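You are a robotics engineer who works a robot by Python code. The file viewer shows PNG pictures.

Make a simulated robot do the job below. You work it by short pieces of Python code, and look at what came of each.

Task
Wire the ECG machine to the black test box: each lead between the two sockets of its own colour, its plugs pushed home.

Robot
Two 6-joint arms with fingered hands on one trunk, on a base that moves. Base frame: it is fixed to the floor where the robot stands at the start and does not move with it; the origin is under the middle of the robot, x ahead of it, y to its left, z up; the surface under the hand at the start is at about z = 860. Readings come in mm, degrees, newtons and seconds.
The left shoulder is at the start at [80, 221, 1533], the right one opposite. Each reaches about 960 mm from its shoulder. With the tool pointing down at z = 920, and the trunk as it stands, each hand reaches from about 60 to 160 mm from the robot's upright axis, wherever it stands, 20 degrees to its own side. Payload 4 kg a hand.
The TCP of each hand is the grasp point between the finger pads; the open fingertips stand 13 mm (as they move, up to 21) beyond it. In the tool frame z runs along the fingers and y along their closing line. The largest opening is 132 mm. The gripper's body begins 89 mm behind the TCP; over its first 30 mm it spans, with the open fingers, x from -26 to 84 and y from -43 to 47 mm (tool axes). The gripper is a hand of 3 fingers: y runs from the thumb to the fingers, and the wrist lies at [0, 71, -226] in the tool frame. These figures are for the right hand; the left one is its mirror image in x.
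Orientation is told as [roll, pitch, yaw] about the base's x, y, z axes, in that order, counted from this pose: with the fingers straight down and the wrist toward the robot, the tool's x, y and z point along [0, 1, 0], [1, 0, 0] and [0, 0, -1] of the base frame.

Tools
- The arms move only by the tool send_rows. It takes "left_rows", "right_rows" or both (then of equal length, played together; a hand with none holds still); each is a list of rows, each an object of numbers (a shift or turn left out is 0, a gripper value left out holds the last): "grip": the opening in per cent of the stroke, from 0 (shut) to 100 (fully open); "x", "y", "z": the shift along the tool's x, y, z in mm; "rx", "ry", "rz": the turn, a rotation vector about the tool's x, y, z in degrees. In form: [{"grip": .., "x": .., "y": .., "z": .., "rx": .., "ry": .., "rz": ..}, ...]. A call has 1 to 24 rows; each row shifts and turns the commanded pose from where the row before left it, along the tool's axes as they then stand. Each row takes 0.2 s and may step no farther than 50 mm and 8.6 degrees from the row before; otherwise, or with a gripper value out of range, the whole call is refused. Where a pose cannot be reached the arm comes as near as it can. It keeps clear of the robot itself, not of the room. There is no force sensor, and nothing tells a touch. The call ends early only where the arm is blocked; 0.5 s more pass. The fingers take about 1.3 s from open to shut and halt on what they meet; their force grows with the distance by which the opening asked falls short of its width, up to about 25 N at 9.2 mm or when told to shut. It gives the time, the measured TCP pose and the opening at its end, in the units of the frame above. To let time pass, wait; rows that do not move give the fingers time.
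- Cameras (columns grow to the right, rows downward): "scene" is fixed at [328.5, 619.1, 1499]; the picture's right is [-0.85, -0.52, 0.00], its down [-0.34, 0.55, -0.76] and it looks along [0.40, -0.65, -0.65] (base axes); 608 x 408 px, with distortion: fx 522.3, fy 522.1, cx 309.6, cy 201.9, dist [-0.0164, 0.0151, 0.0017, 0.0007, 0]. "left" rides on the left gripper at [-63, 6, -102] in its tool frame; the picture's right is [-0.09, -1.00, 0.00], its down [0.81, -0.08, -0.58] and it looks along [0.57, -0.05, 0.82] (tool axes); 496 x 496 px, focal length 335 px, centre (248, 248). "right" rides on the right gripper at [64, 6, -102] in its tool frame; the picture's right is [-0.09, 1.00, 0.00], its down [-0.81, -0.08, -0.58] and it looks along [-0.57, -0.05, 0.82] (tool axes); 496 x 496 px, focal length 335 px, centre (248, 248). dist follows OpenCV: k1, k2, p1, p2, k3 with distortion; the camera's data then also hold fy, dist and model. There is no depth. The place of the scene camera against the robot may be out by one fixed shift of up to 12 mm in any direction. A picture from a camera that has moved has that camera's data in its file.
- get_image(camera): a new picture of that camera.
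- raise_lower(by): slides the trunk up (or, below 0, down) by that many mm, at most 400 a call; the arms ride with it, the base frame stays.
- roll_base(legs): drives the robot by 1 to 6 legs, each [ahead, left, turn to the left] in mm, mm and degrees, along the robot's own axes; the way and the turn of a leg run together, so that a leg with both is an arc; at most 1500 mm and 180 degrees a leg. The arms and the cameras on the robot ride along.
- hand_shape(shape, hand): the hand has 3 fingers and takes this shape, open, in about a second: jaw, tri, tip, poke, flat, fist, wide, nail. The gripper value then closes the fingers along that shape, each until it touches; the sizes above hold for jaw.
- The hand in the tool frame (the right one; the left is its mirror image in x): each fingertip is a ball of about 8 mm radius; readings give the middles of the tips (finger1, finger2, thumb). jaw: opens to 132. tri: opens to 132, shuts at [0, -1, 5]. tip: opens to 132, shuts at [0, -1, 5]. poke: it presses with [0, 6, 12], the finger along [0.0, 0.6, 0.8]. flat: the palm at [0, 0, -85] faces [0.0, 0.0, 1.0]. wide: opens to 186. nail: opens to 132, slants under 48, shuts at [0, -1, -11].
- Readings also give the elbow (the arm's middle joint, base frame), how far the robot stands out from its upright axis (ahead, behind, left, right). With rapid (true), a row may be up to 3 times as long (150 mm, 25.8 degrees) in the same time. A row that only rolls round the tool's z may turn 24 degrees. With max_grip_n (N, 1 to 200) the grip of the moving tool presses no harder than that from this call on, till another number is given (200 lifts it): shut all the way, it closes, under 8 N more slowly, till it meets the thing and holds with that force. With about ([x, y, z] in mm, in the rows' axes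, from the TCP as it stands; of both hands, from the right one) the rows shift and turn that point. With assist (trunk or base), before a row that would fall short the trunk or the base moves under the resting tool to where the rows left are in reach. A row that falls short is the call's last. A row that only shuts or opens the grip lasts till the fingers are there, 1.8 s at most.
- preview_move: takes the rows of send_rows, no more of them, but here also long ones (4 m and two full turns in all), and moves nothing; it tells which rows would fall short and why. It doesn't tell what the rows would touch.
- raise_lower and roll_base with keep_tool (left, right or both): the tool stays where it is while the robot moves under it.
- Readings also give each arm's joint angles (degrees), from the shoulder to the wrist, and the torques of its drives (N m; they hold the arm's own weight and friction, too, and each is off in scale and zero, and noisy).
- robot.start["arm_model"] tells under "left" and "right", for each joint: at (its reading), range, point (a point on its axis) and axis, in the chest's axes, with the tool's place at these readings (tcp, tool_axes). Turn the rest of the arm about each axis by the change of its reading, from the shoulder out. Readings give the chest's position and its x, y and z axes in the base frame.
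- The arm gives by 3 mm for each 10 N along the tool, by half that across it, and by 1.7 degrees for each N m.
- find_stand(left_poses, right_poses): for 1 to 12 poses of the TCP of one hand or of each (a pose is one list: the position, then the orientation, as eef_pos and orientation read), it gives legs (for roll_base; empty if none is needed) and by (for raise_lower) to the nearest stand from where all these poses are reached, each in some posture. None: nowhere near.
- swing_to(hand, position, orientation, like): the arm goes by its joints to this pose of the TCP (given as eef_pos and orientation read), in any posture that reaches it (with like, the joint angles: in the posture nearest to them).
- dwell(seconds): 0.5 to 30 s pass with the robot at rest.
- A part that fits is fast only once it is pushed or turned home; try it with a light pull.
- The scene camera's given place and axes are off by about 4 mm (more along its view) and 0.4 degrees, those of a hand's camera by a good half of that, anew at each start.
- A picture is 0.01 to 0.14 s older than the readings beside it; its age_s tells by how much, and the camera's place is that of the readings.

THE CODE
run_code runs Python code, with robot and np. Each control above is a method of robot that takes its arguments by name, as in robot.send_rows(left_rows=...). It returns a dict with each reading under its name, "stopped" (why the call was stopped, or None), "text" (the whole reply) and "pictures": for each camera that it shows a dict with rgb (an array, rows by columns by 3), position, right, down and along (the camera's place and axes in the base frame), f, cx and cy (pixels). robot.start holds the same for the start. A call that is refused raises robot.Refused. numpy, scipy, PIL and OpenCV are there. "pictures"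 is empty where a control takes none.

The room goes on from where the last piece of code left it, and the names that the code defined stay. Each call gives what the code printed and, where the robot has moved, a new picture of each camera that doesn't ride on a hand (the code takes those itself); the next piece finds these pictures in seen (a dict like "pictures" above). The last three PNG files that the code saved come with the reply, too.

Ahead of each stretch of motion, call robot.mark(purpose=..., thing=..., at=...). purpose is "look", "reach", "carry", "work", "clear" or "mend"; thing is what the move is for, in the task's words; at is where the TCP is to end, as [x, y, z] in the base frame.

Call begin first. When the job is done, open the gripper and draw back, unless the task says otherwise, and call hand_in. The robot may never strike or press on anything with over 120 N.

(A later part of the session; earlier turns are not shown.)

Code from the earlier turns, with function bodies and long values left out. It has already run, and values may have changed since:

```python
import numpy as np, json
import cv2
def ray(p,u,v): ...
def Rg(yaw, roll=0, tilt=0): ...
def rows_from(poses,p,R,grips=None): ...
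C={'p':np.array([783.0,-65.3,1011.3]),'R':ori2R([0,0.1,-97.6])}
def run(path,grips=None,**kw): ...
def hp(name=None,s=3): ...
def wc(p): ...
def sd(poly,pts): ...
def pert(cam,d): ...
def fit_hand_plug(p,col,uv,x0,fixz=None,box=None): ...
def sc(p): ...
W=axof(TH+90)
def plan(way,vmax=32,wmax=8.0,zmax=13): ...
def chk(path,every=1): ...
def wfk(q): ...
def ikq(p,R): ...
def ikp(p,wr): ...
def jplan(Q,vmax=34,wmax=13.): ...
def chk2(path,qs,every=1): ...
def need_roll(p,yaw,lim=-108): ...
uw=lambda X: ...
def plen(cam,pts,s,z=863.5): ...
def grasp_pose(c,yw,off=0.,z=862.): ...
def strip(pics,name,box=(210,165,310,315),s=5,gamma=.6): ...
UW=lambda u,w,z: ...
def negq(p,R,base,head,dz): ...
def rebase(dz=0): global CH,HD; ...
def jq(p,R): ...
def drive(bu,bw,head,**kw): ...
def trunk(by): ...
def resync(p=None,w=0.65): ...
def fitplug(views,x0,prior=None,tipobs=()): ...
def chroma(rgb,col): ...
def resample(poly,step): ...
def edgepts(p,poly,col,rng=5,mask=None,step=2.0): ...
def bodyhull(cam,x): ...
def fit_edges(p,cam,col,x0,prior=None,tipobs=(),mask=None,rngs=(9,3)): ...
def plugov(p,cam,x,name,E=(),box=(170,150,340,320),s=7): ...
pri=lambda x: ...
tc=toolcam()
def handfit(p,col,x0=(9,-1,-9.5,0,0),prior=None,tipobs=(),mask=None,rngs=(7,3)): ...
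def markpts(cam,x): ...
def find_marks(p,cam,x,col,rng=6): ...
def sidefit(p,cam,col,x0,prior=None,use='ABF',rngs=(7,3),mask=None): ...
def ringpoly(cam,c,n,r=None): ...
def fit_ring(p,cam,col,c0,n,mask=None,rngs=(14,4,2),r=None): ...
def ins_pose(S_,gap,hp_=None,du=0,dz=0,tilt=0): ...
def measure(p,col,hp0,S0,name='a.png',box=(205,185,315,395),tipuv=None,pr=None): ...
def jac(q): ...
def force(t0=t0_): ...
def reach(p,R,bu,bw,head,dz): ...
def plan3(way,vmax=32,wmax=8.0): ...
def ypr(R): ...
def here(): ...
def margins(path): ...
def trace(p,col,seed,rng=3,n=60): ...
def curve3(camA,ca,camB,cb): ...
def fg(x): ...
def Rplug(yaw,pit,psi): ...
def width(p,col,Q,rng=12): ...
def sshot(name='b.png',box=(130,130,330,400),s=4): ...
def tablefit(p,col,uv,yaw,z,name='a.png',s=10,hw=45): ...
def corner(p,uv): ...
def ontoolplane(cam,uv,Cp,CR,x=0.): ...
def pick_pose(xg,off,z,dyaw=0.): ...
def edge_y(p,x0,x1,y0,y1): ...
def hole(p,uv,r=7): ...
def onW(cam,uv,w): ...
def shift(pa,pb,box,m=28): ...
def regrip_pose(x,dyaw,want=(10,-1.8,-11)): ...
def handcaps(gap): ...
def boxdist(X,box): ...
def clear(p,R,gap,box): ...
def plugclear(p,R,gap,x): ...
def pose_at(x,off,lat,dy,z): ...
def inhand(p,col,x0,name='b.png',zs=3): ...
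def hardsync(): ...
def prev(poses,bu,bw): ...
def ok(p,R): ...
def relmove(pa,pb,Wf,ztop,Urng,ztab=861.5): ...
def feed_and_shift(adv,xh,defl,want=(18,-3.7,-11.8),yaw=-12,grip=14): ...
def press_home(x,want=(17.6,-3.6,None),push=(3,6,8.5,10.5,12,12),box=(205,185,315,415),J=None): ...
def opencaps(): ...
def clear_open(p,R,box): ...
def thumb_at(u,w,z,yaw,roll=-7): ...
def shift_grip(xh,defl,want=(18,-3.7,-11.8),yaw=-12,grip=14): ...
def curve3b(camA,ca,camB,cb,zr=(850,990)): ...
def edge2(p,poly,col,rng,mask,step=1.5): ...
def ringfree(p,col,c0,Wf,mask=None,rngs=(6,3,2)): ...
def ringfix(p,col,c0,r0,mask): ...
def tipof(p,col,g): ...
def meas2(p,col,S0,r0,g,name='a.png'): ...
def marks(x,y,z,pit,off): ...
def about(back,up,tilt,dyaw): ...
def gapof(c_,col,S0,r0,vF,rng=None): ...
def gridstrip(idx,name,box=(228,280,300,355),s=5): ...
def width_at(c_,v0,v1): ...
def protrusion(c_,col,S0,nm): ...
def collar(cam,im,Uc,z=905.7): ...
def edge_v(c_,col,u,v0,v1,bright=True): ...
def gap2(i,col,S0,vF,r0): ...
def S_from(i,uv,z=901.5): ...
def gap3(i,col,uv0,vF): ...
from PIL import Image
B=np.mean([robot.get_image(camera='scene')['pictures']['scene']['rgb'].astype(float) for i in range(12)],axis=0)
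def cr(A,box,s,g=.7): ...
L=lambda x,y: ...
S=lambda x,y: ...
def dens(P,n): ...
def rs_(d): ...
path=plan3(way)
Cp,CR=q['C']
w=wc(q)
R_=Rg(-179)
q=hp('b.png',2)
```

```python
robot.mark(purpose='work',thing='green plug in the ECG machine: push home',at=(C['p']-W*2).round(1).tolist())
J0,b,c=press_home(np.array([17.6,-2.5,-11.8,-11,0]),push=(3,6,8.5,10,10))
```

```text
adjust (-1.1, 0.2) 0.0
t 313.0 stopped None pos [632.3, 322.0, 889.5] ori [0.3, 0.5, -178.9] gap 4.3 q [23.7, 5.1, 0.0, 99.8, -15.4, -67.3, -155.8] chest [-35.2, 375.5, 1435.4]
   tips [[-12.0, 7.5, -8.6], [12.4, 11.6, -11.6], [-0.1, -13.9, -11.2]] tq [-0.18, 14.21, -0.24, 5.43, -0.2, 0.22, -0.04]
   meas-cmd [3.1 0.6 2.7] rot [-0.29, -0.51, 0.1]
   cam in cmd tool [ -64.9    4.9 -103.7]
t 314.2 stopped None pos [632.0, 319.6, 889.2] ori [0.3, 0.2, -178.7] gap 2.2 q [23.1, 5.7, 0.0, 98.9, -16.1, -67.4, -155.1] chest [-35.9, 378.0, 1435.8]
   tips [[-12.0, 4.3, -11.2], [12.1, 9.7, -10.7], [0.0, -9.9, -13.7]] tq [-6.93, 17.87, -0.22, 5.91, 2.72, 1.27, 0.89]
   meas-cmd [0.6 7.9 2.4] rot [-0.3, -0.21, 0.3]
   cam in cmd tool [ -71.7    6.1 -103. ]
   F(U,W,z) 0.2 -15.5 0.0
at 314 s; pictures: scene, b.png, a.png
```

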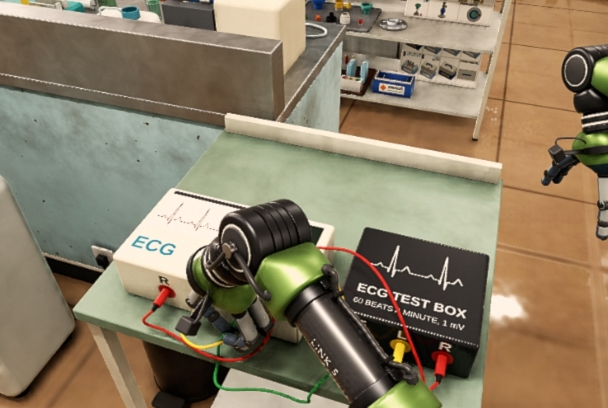

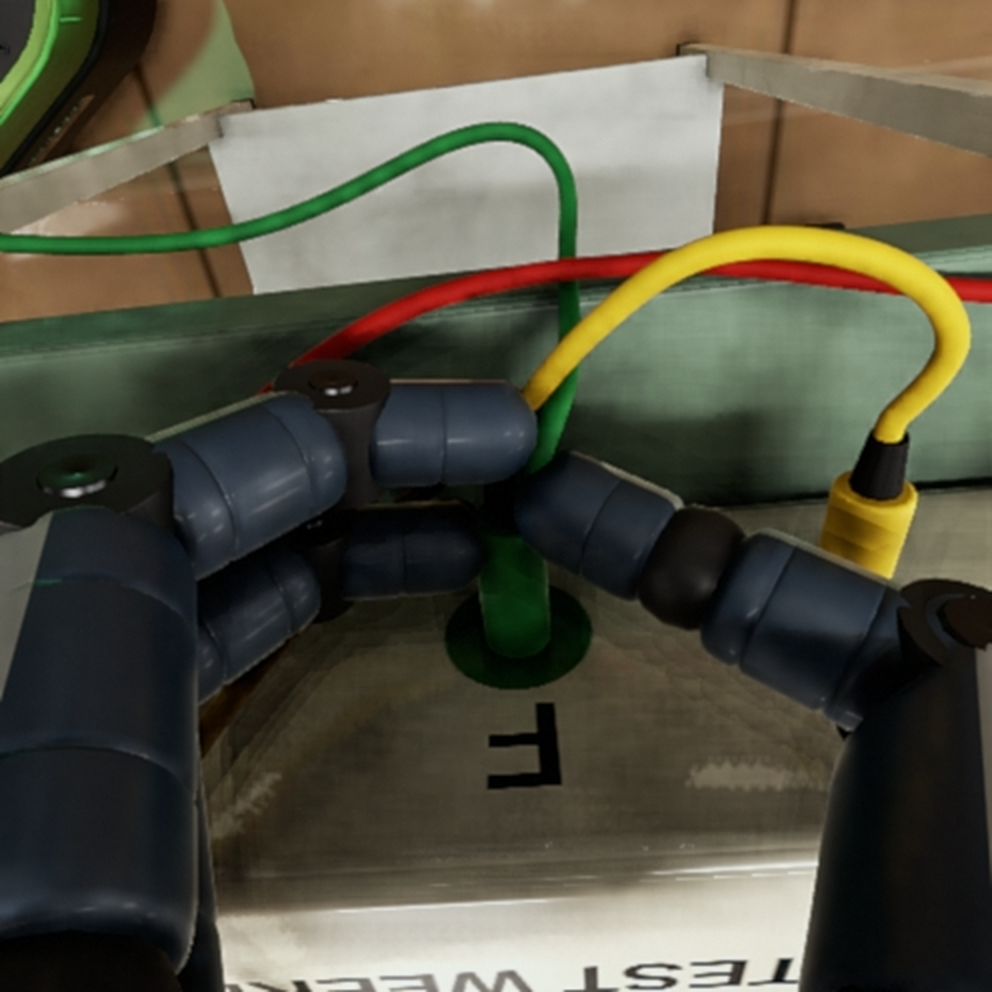

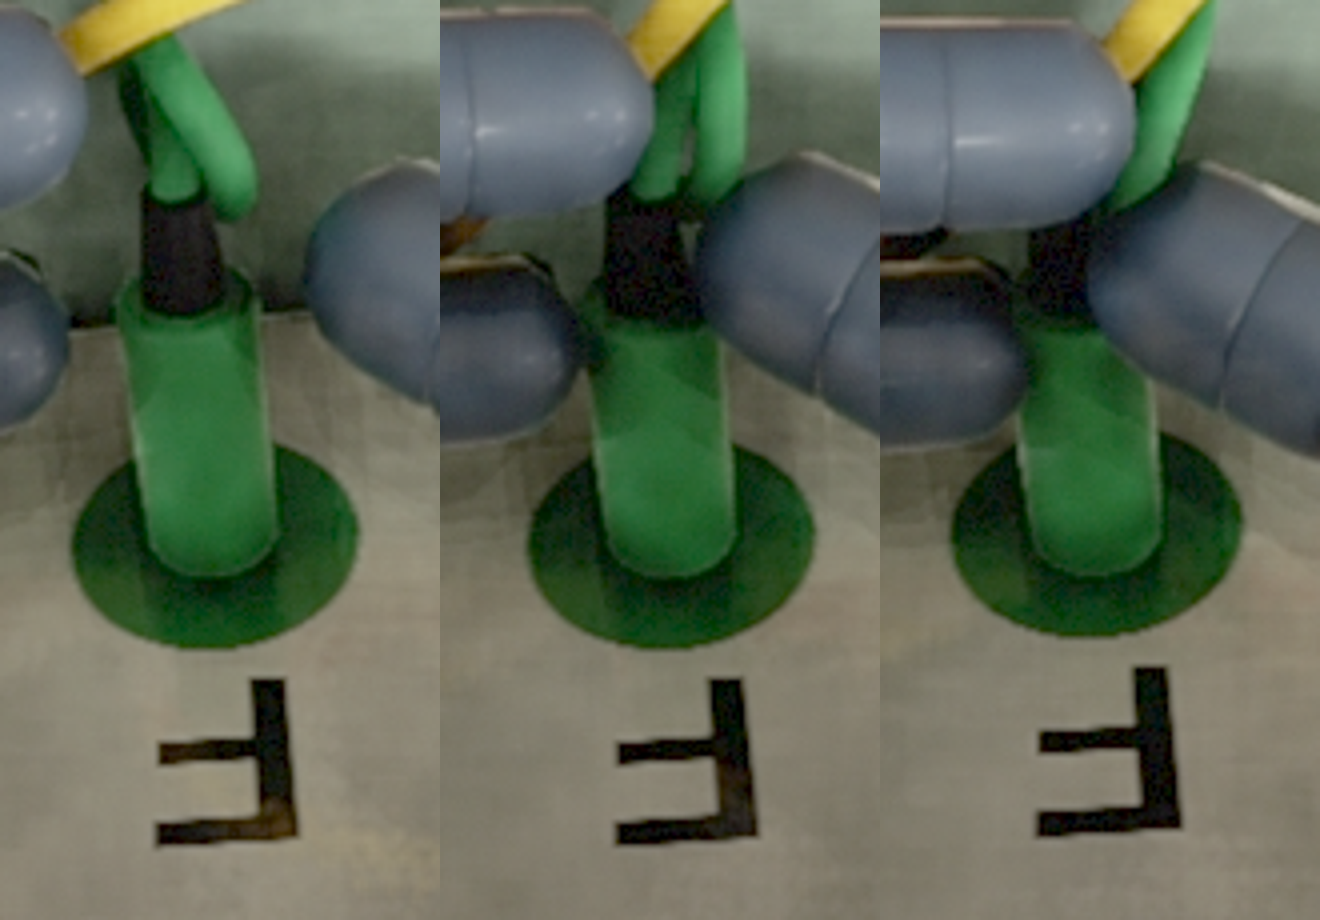

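```python
P0=C['p'].copy(); R_=C['R']
run([(P0-W*2,R_),(P0-W*3.5,R_)]); d1=hp(); force(J0)
robot.mark(purpose='work',thing='green plug in the ECG machine: light pull',at=(P0+W*10).round(1).tolist())
run([(P0+W*d,R_) for d in (1,6,9,10)]); d2=hp(); force(J0)
gridstrip([-4,-3,-2,-1],'a.png',box=(222,300,300,365),s=5)
```

```text
t 315.1 stopped None pos [633.2, 316.9, 889.4] ori [0.4, 0.3, -178.7] gap 2.3 q [22.8, 5.9, 0.0, 98.7, -16.2, -67.4, -154.8] chest [-37.8, 379.9, 1434.7]
   tips [[-12.0, 4.3, -11.2], [12.1, 9.7, -10.7], [0.0, -9.9, -13.7]] tq [-7.56, 21.04, -0.18, 5.99, 2.85, 1.75, 1.04]
   meas-cmd [1.  8.7 2.6] rot [-0.39, -0.31, 0.3]
   cam in cmd tool [ -72.1    6.  -104.3]
   F(U,W,z) 4.7 -19.7 -1.3
t 316.1 stopped None pos [632.4, 317.9, 888.5] ori [0.6, 0.4, -179.0] gap 2.0 q [23.7, 5.1, 0.0, 99.6, -15.3, -67.1, -155.7] chest [-35.1, 374.0, 1436.5]
   tips [[-12.0, 4.3, -11.2], [12.4, 9.1, -11.8], [0.0, -9.9, -13.7]] tq [2.56, 10.12, -0.1, 4.4, -1.07, -0.35, -0.41]
   meas-cmd [ 3.2 -3.5  1.7] rot [-0.59, -0.41, -0.0]
   cam in cmd tool [ -62.5    3.3 -102.5]
   F(U,W,z) 0.4 6.6 -0.2
at 316 s; pictures: scene, a.png
```

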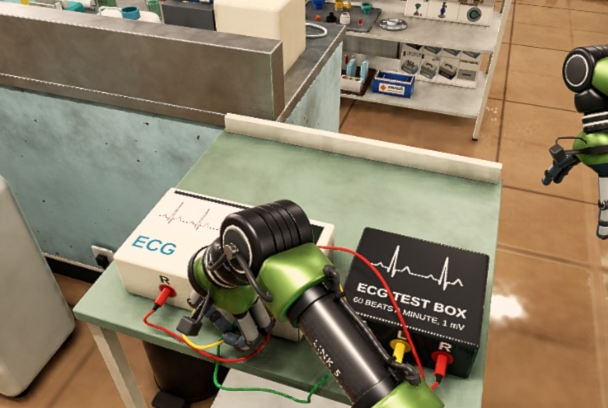

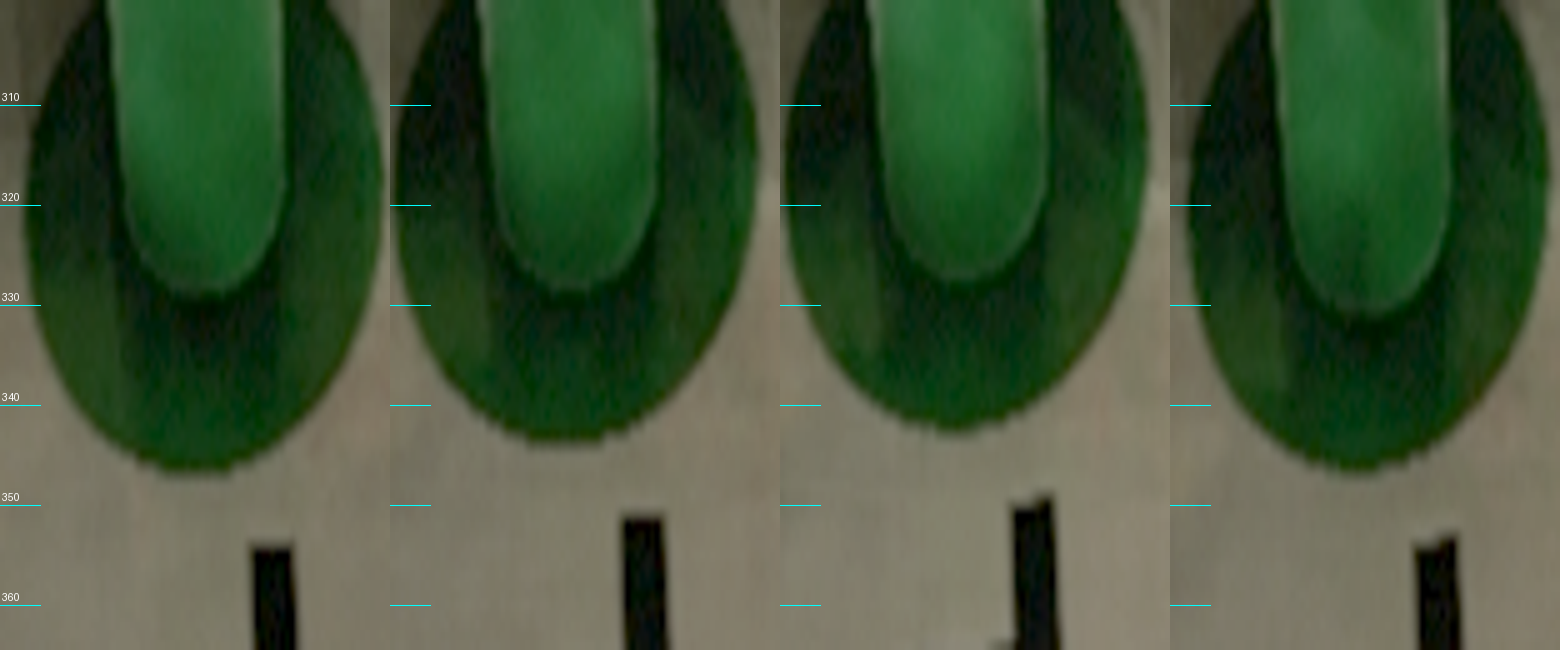

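```python
gridstrip([84,85,86,69,70],'/tmp/g1.png',box=(225,295,297,365),s=5)
gridstrip([123,124,126,104,105],'/tmp/g2.png',box=(225,295,297,365),s=5)
sshot('/tmp/g3.png',box=(335,290,490,408),s=8)
```

```text
at 316 s; pictures: g1.png, g2.png, g3.png
```

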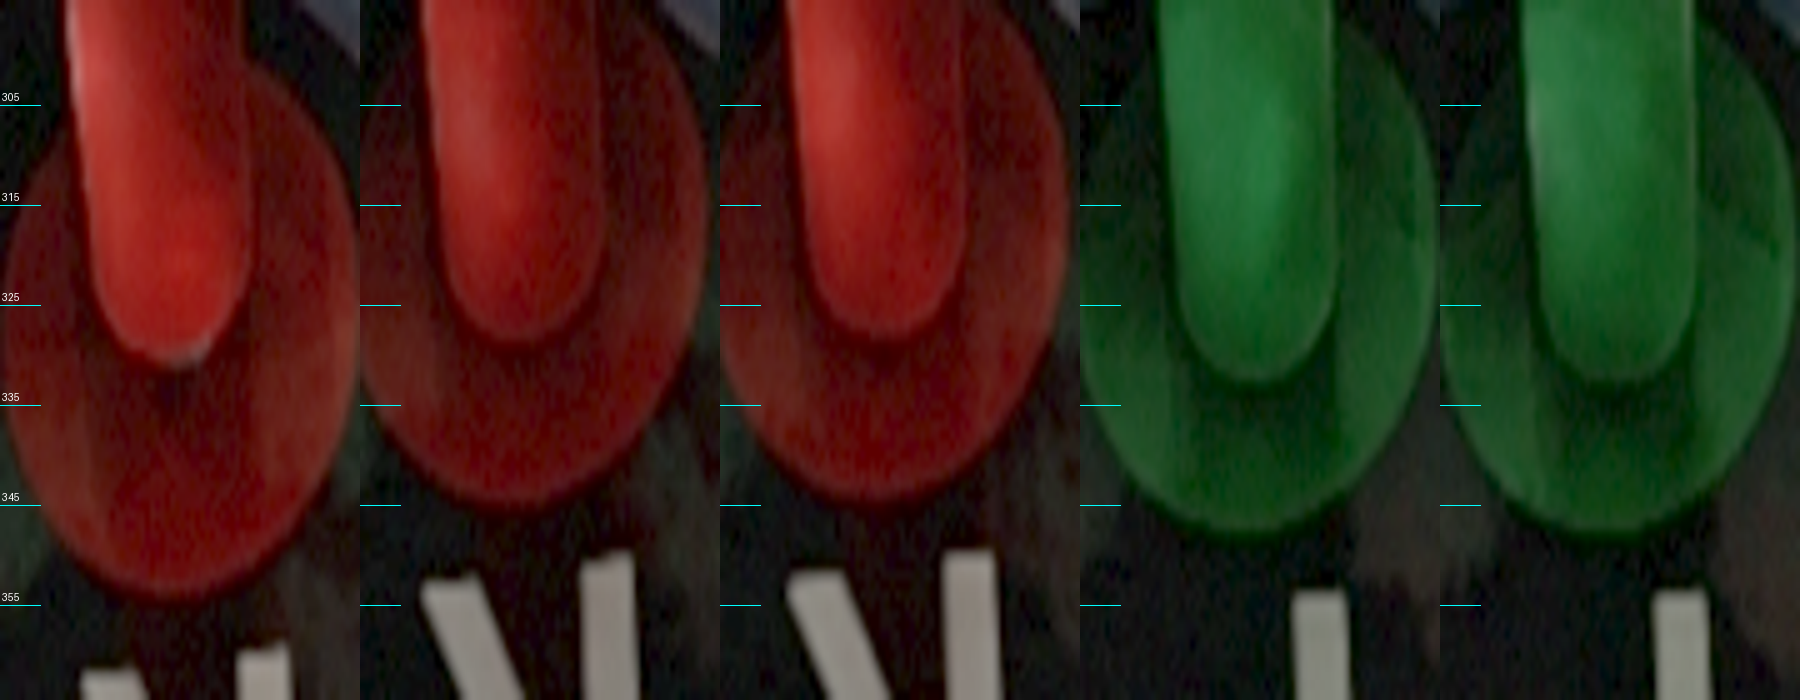

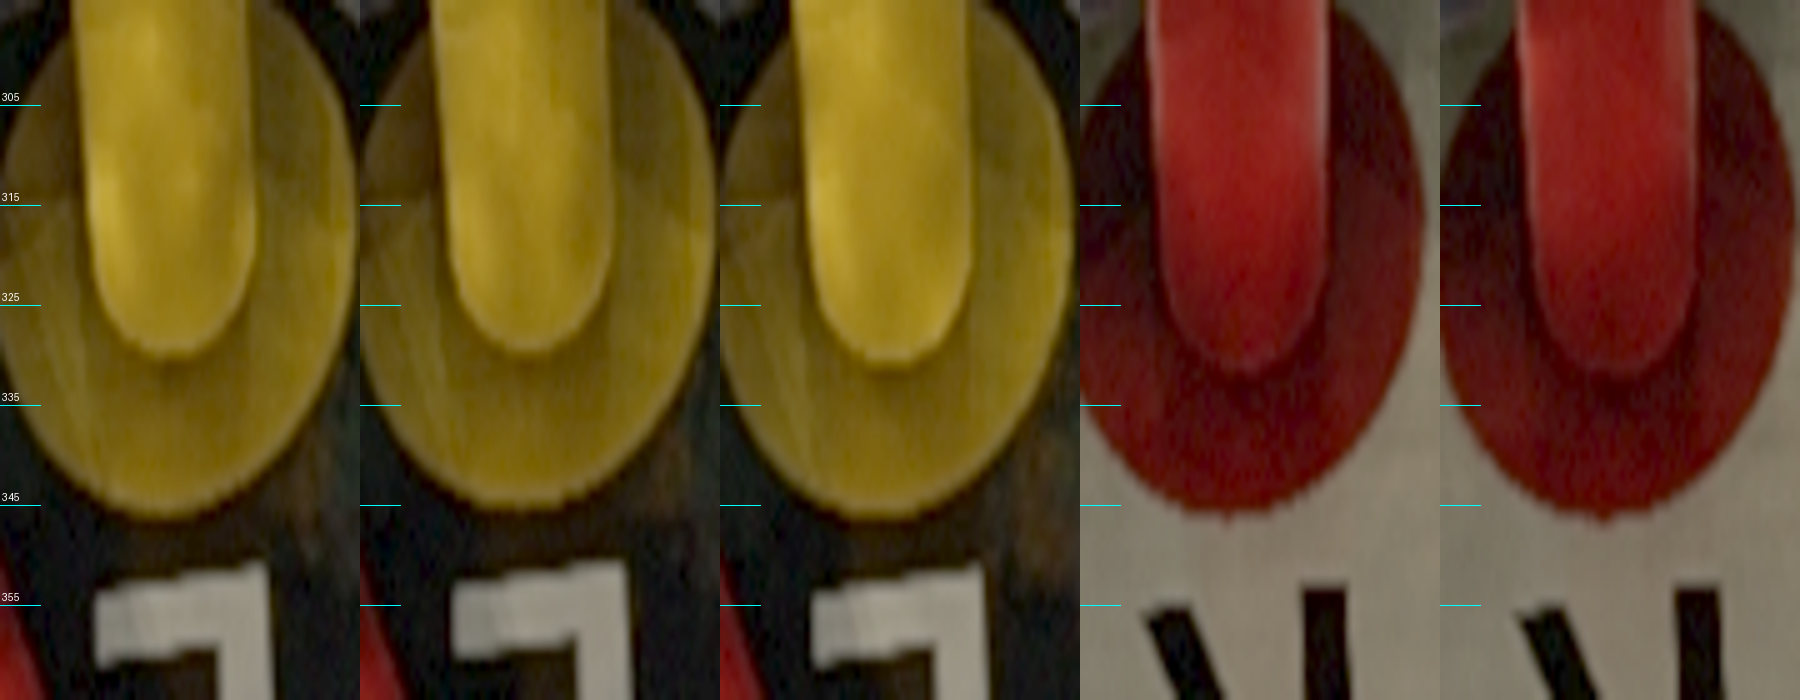

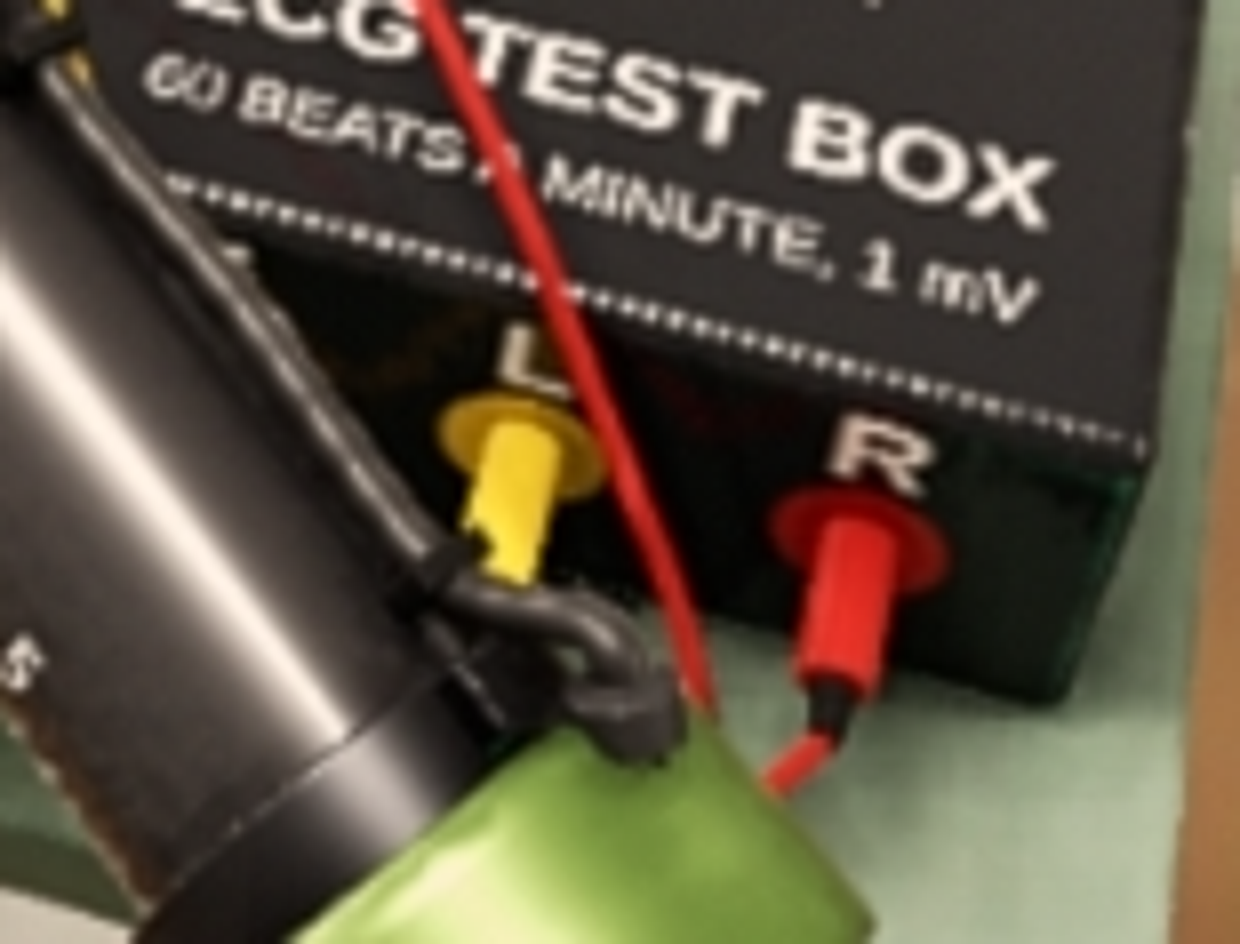

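```python
robot.mark(purpose='clear',thing='green plug in the ECG machine',at=UW(640,140,1100).round(1).tolist())
Pn=P0+W*8.5; u0,w0=uw(Pn); print(u0,w0)
run([(Pn,R_),(UW(u0+1,w0,890),R_),(UW(u0+2.5,w0,900),R_),(UW(u0+6,w0,918),R_),(UW(u0+9,w0,942),R_),(UW(u0+9,w0,968),R_),(UW(u0+7,w0-1,985),R_)],[15,15,15,15,15,15,15])
q=hp('a.png',2); sshot('b.png',box=(110,180,400,408),s=4)
```

```text
685.2 170.7
t 318.0 stopped None pos [640.3, 323.2, 987.6] ori [0.5, 0.5, -178.9] gap 19.4 q [24.3, 10.0, 0.0, 110.6, -14.0, -82.3, -160.5] chest [-34.8, 376.8, 1435.0]
   tips [[-11.4, 18.0, -10.4], [12.3, 19.4, -11.2], [0.3, -18.8, -12.4]] tq [-0.14, 15.03, -0.5, 5.57, 0.03, 0.11, -0.02]
   meas-cmd [3.7 2.7 2.6] rot [-0.49, -0.51, 0.1]
   cam in cmd tool [ -66.8    4.9 -104.3]
at 318 s; pictures: scene, a.png, b.png
```

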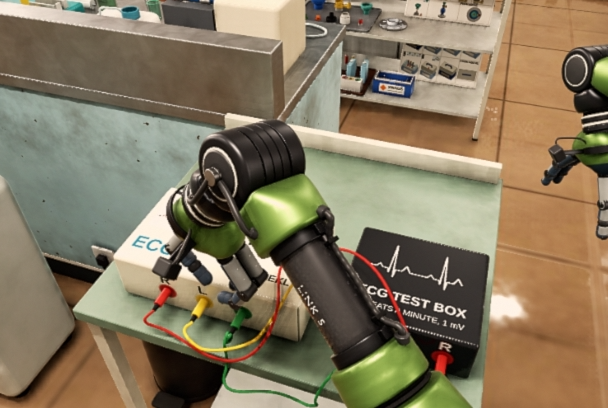

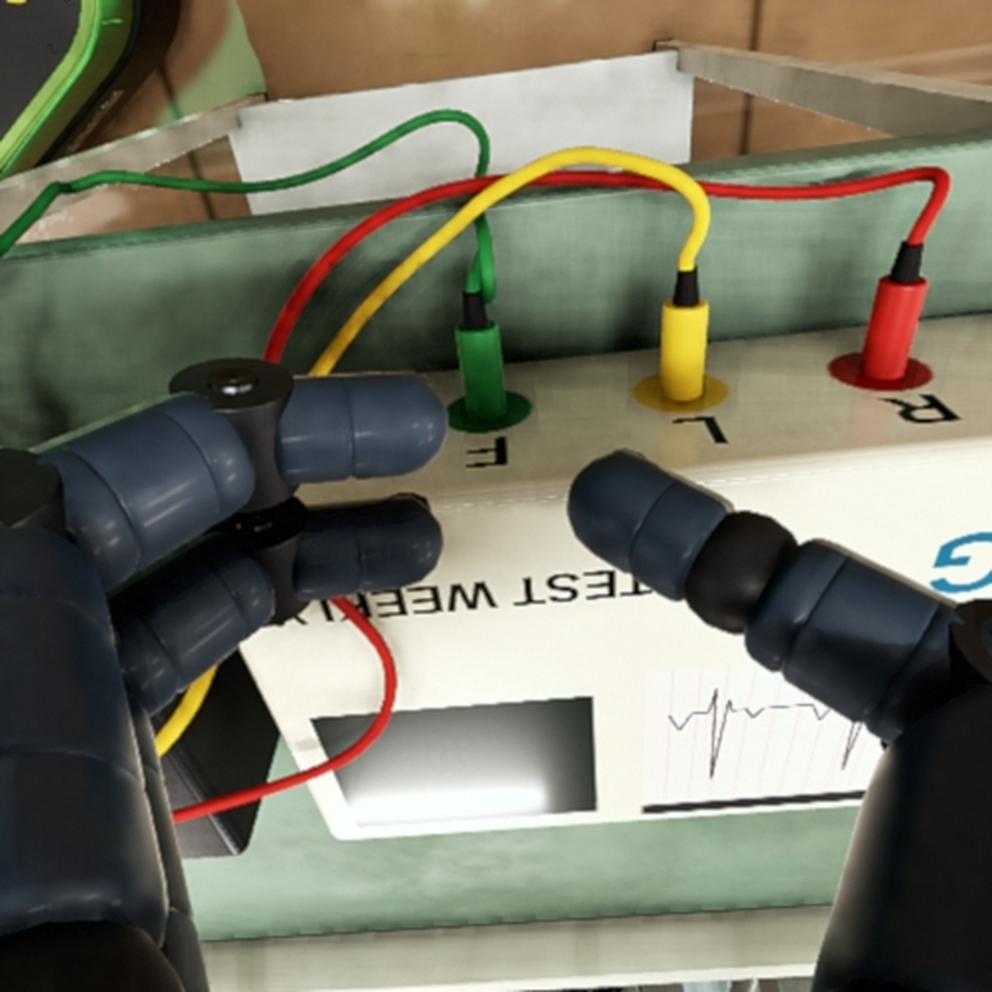

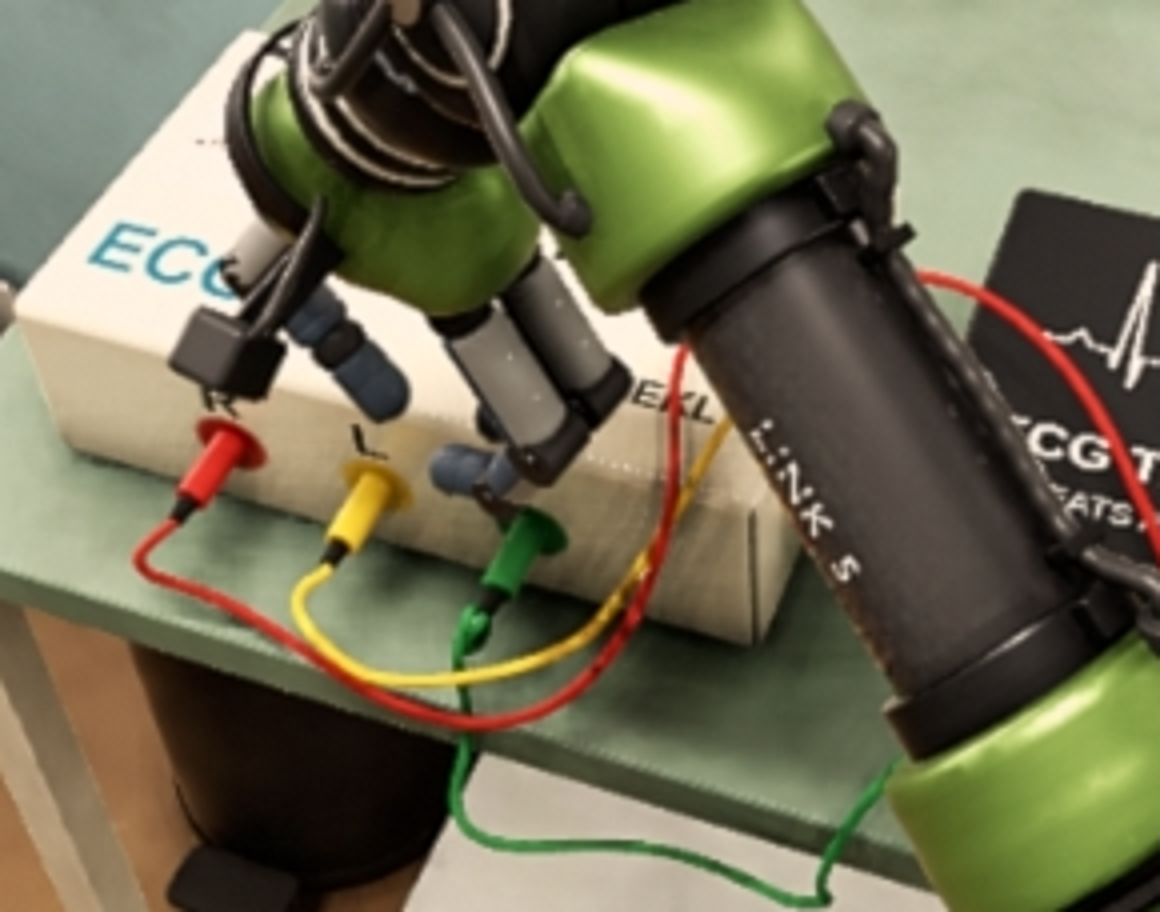

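```python
for end in [(UW(603,130,1120),-167),(UW(605,125,1115),-167),(UW(605,120,1105),-167),(UW(625,135,1105),-167)]:
    path=plan3([here(),(UW(672,160,1045),-175,0,0),(end[0],end[1],0,0)]); m=margins(path); print(uw(end[0]),m)
    if min(m)>=4: break
pv=robot.preview_move(left_rows=rows_from(path,C['p'],C['R'],None))['text']; print(pv[:200])
if pv.startswith('every row'):
    robot.mark(purpose='clear',thing='green plug in the ECG machine',at=end[0].round(1).tolist())
    run(path,[20,45]+[100]*(len(path)-2))
    A=np.mean([robot.get_image(camera='left')['pictures']['left']['rgb'].astype(float) for i in range(12)],axis=0)
    cr(A,(0,0,496,496),2,.85).save('/tmp/f0.png')
    cr(A,(300,35,496,145),7).save('/tmp/f1.png'); cr(A,(0,35,196,145),7).save('/tmp/f2.png')
```

```text
(603.0, 130.0) [12.0, 13.0, 15.0, 15.0, 9.0, 5.0, 4.0]
every row is in reach
left fingertips at the last pose, as now bent (base frame): [[538.0, 272.0, 1133.0], [544.0, 249.0, 1134.0], [577.0, 269.0, 1135.0]]
t 319.8 stopped None pos [560.3, 265.6, 1121.6] ori [0.2, 0.5, -167.0] gap 132.1 q [9.7, 18.3, 0.0, 126.3, -31.5, -111.6, -151.7] chest [-35.0, 376.5, 1435.1]
   tips [[-11.8, 74.0, 5.2], [11.5, 74.0, 5.3], [-0.1, -75.2, 3.3]] tq [-0.16, 16.62, -0.33, 3.21, -0.19, 0.19, -0.21]
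   meas-cmd [1.8 3.8 1.6] rot [-0.08, -0.53, -0.0]
at 320 s; pictures: scene, f0.png, f1.png, f2.png
```

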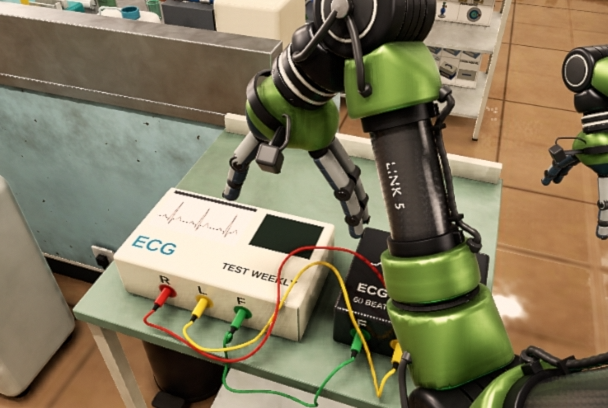

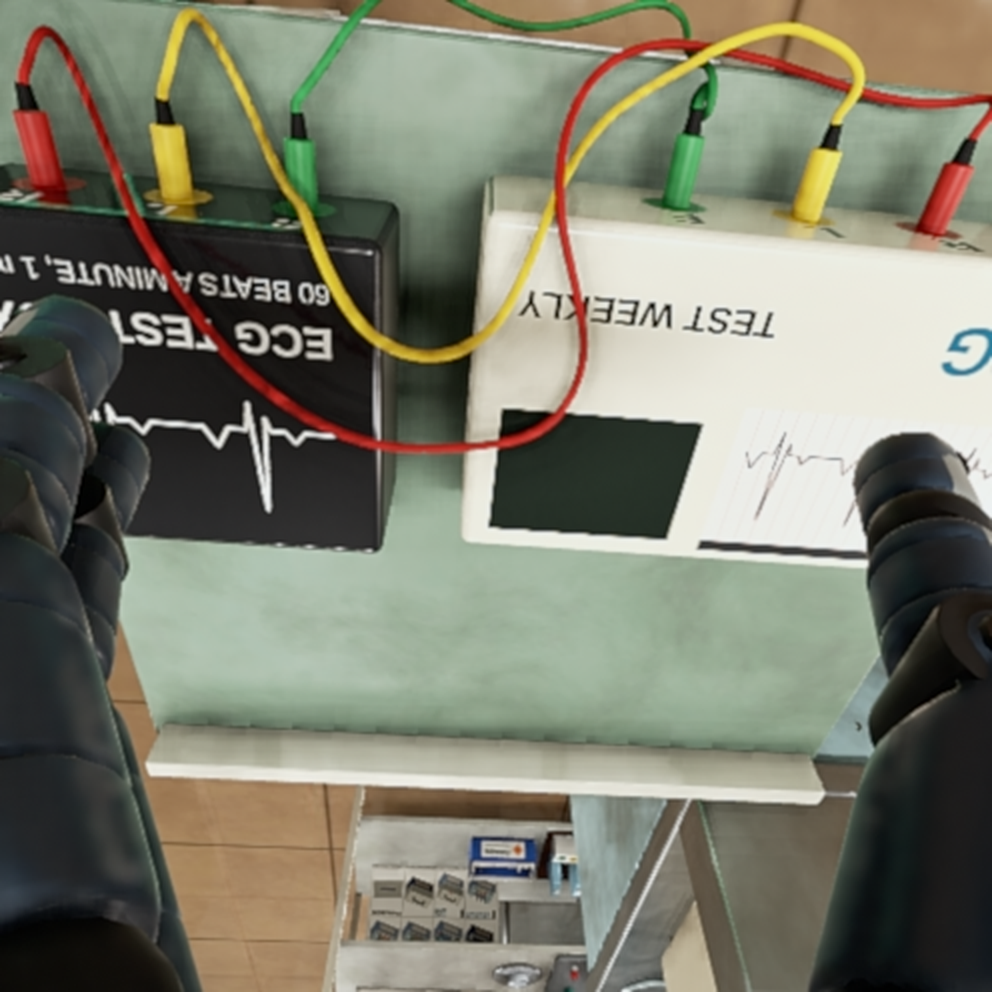

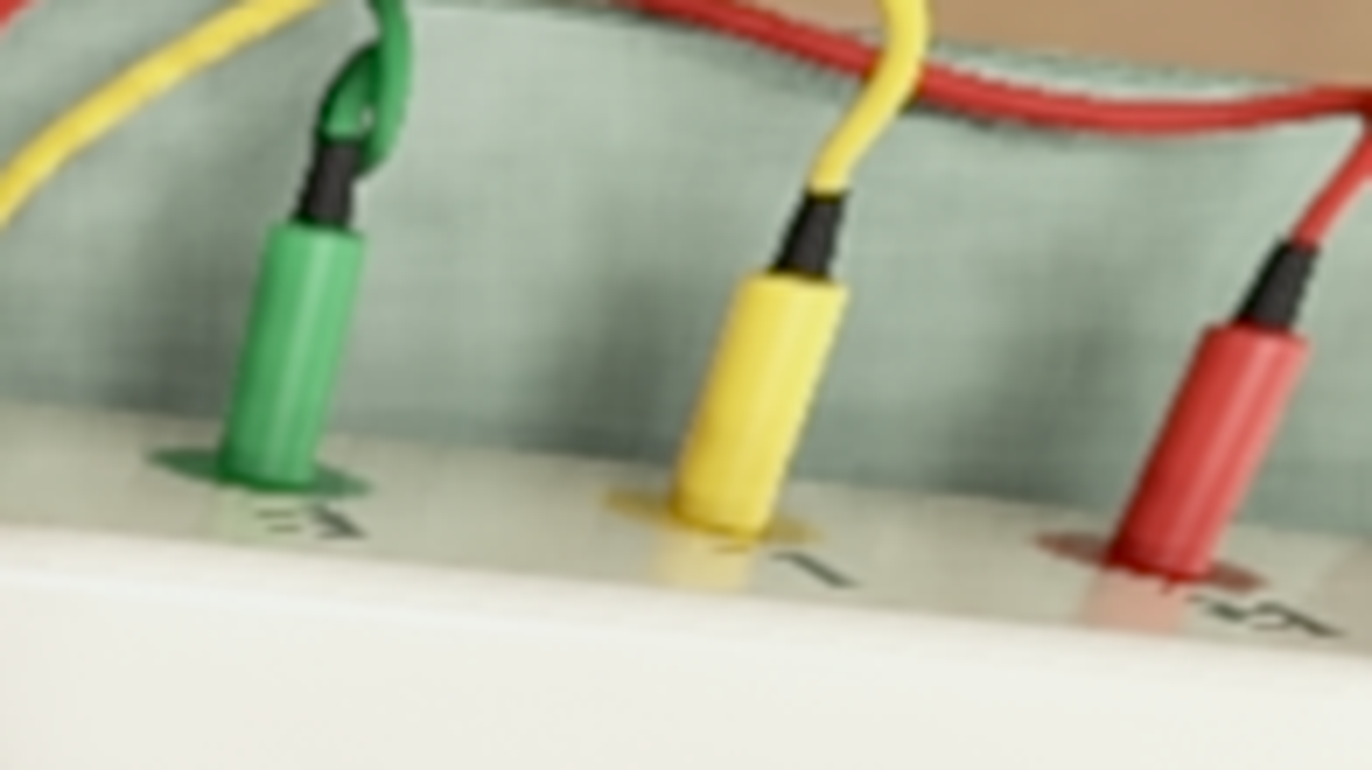

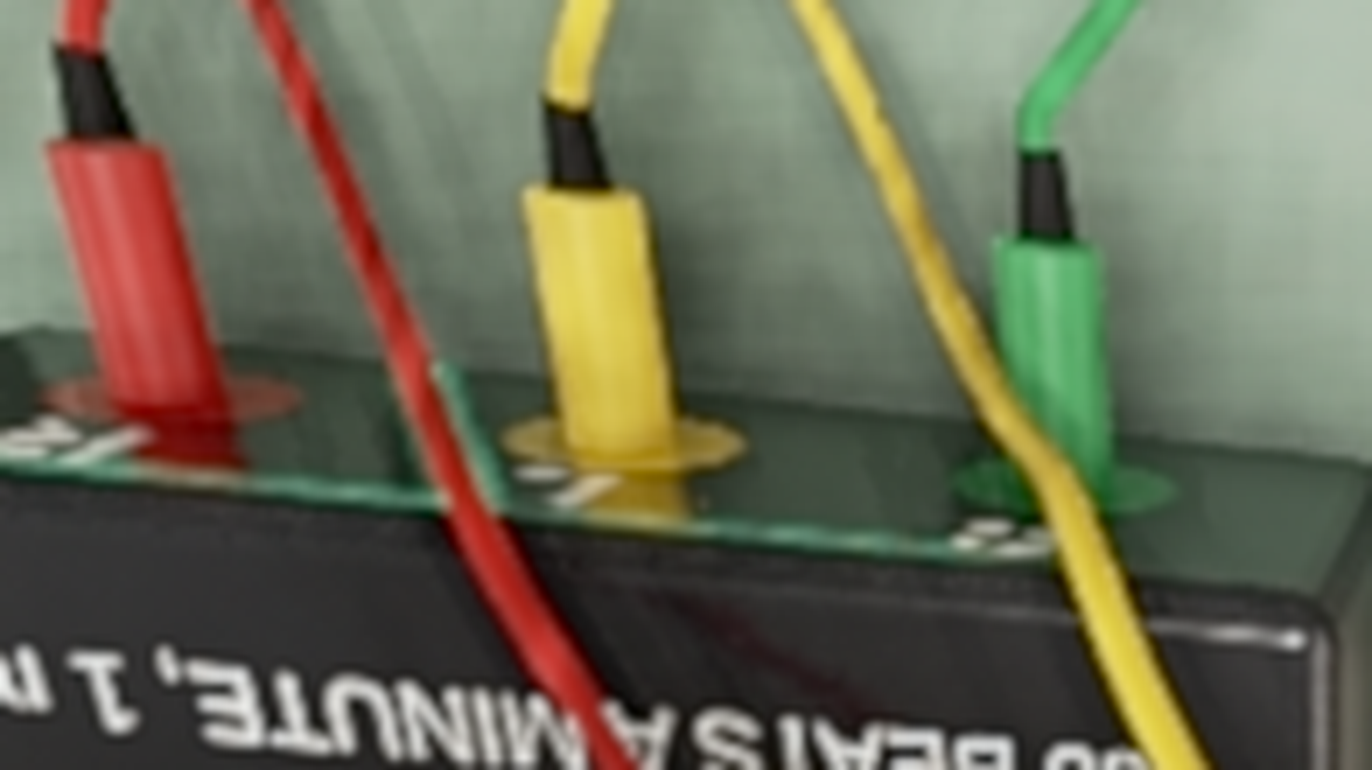

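```python
B2=np.mean([robot.get_image(camera='scene')['pictures']['scene']['rgb'].astype(float) for i in range(6)],axis=0)
B0=robot.start['pictures']['scene']['rgb'].astype(float)
g=lambda I:I.mean(2).astype(np.float32)
for nm,(x0,y0,x1,y1) in {'ECG label':(128,232,180,260),'ECG F letter':(230,293,250,308),'ECG corner':(108,248,128,275)}.items():
    for lab,I in (('vs start',B0),('vs before last press',B)):
        M=np.eye(2,3,dtype=np.float32); M[0,2]=x0; M[1,2]=y0
        try:
            cc,M=cv2.findTransformECC(g(I)[y0:y1,x0:x1],g(B2),M,cv2.MOTION_TRANSLATION,(3,100,1e-6),None,1); print(nm,lab,round(cc,2),(M[:,2]-[x0,y0]).round(2))
        except Exception as e: print(nm,lab,'no match')
out=Image.new('RGB',(1216,408)); out.paste(Image.fromarray(B0.astype(np.uint8)),(0,0)); out.paste(Image.fromarray(B2.astype(np.uint8)),(608,0)); out.resize((1824,612),Image.LANCZOS).save('/tmp/cmp.png')
```

```text
ECG label vs start 0.99 [ 1.4 -1.7]
ECG label vs before last press 0.98 [ 0.6 -0.3]
ECG F letter vs start 0.97 [ 1.1 -1.8]
ECG F letter vs before last press 0.98 [ 1.3 -1.1]
ECG corner vs start 0.96 [ 0.5 -0.6]
ECG corner vs before last press 0.99 [0.3 0. ]
at 320 s; pictures: cmp.png
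```

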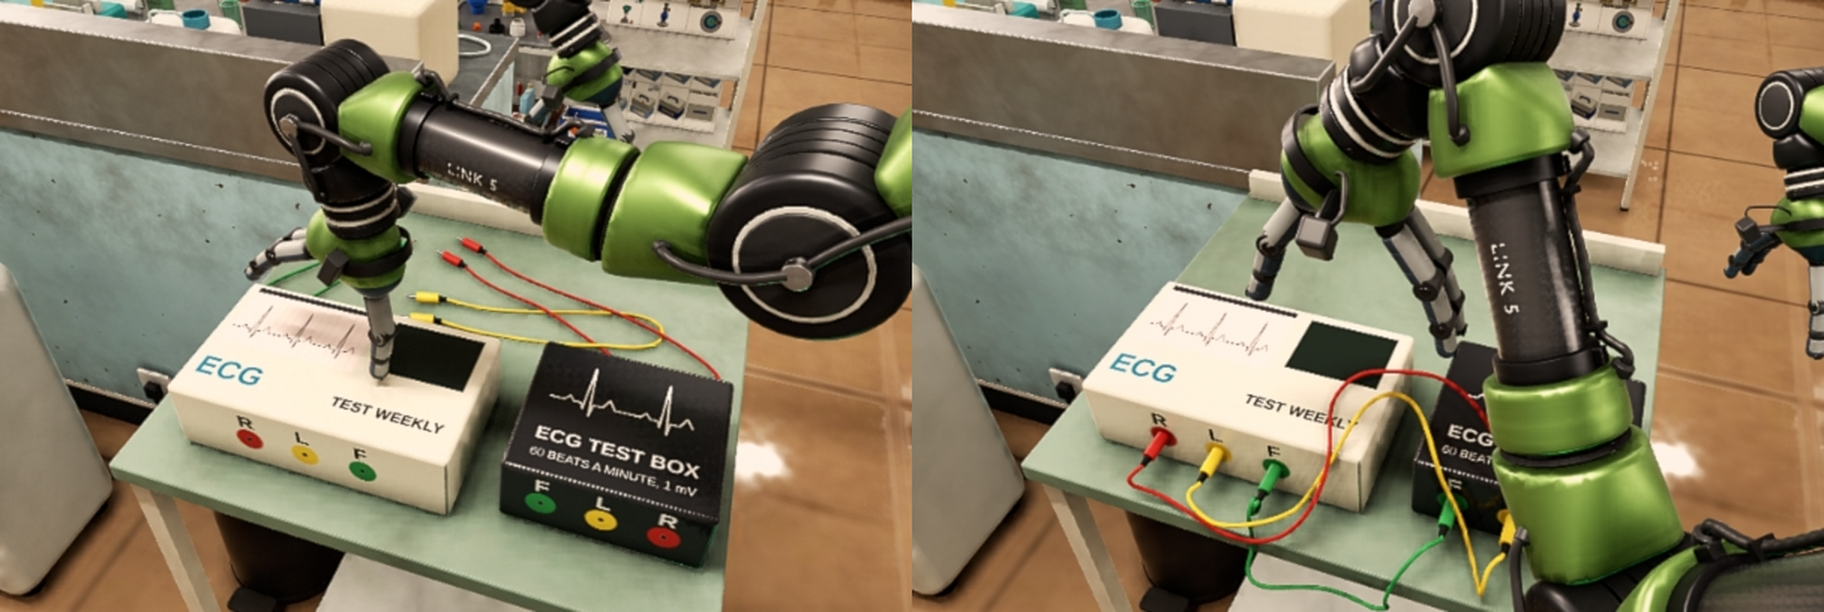

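Request:
hand_in()

```text
Handed in.
```

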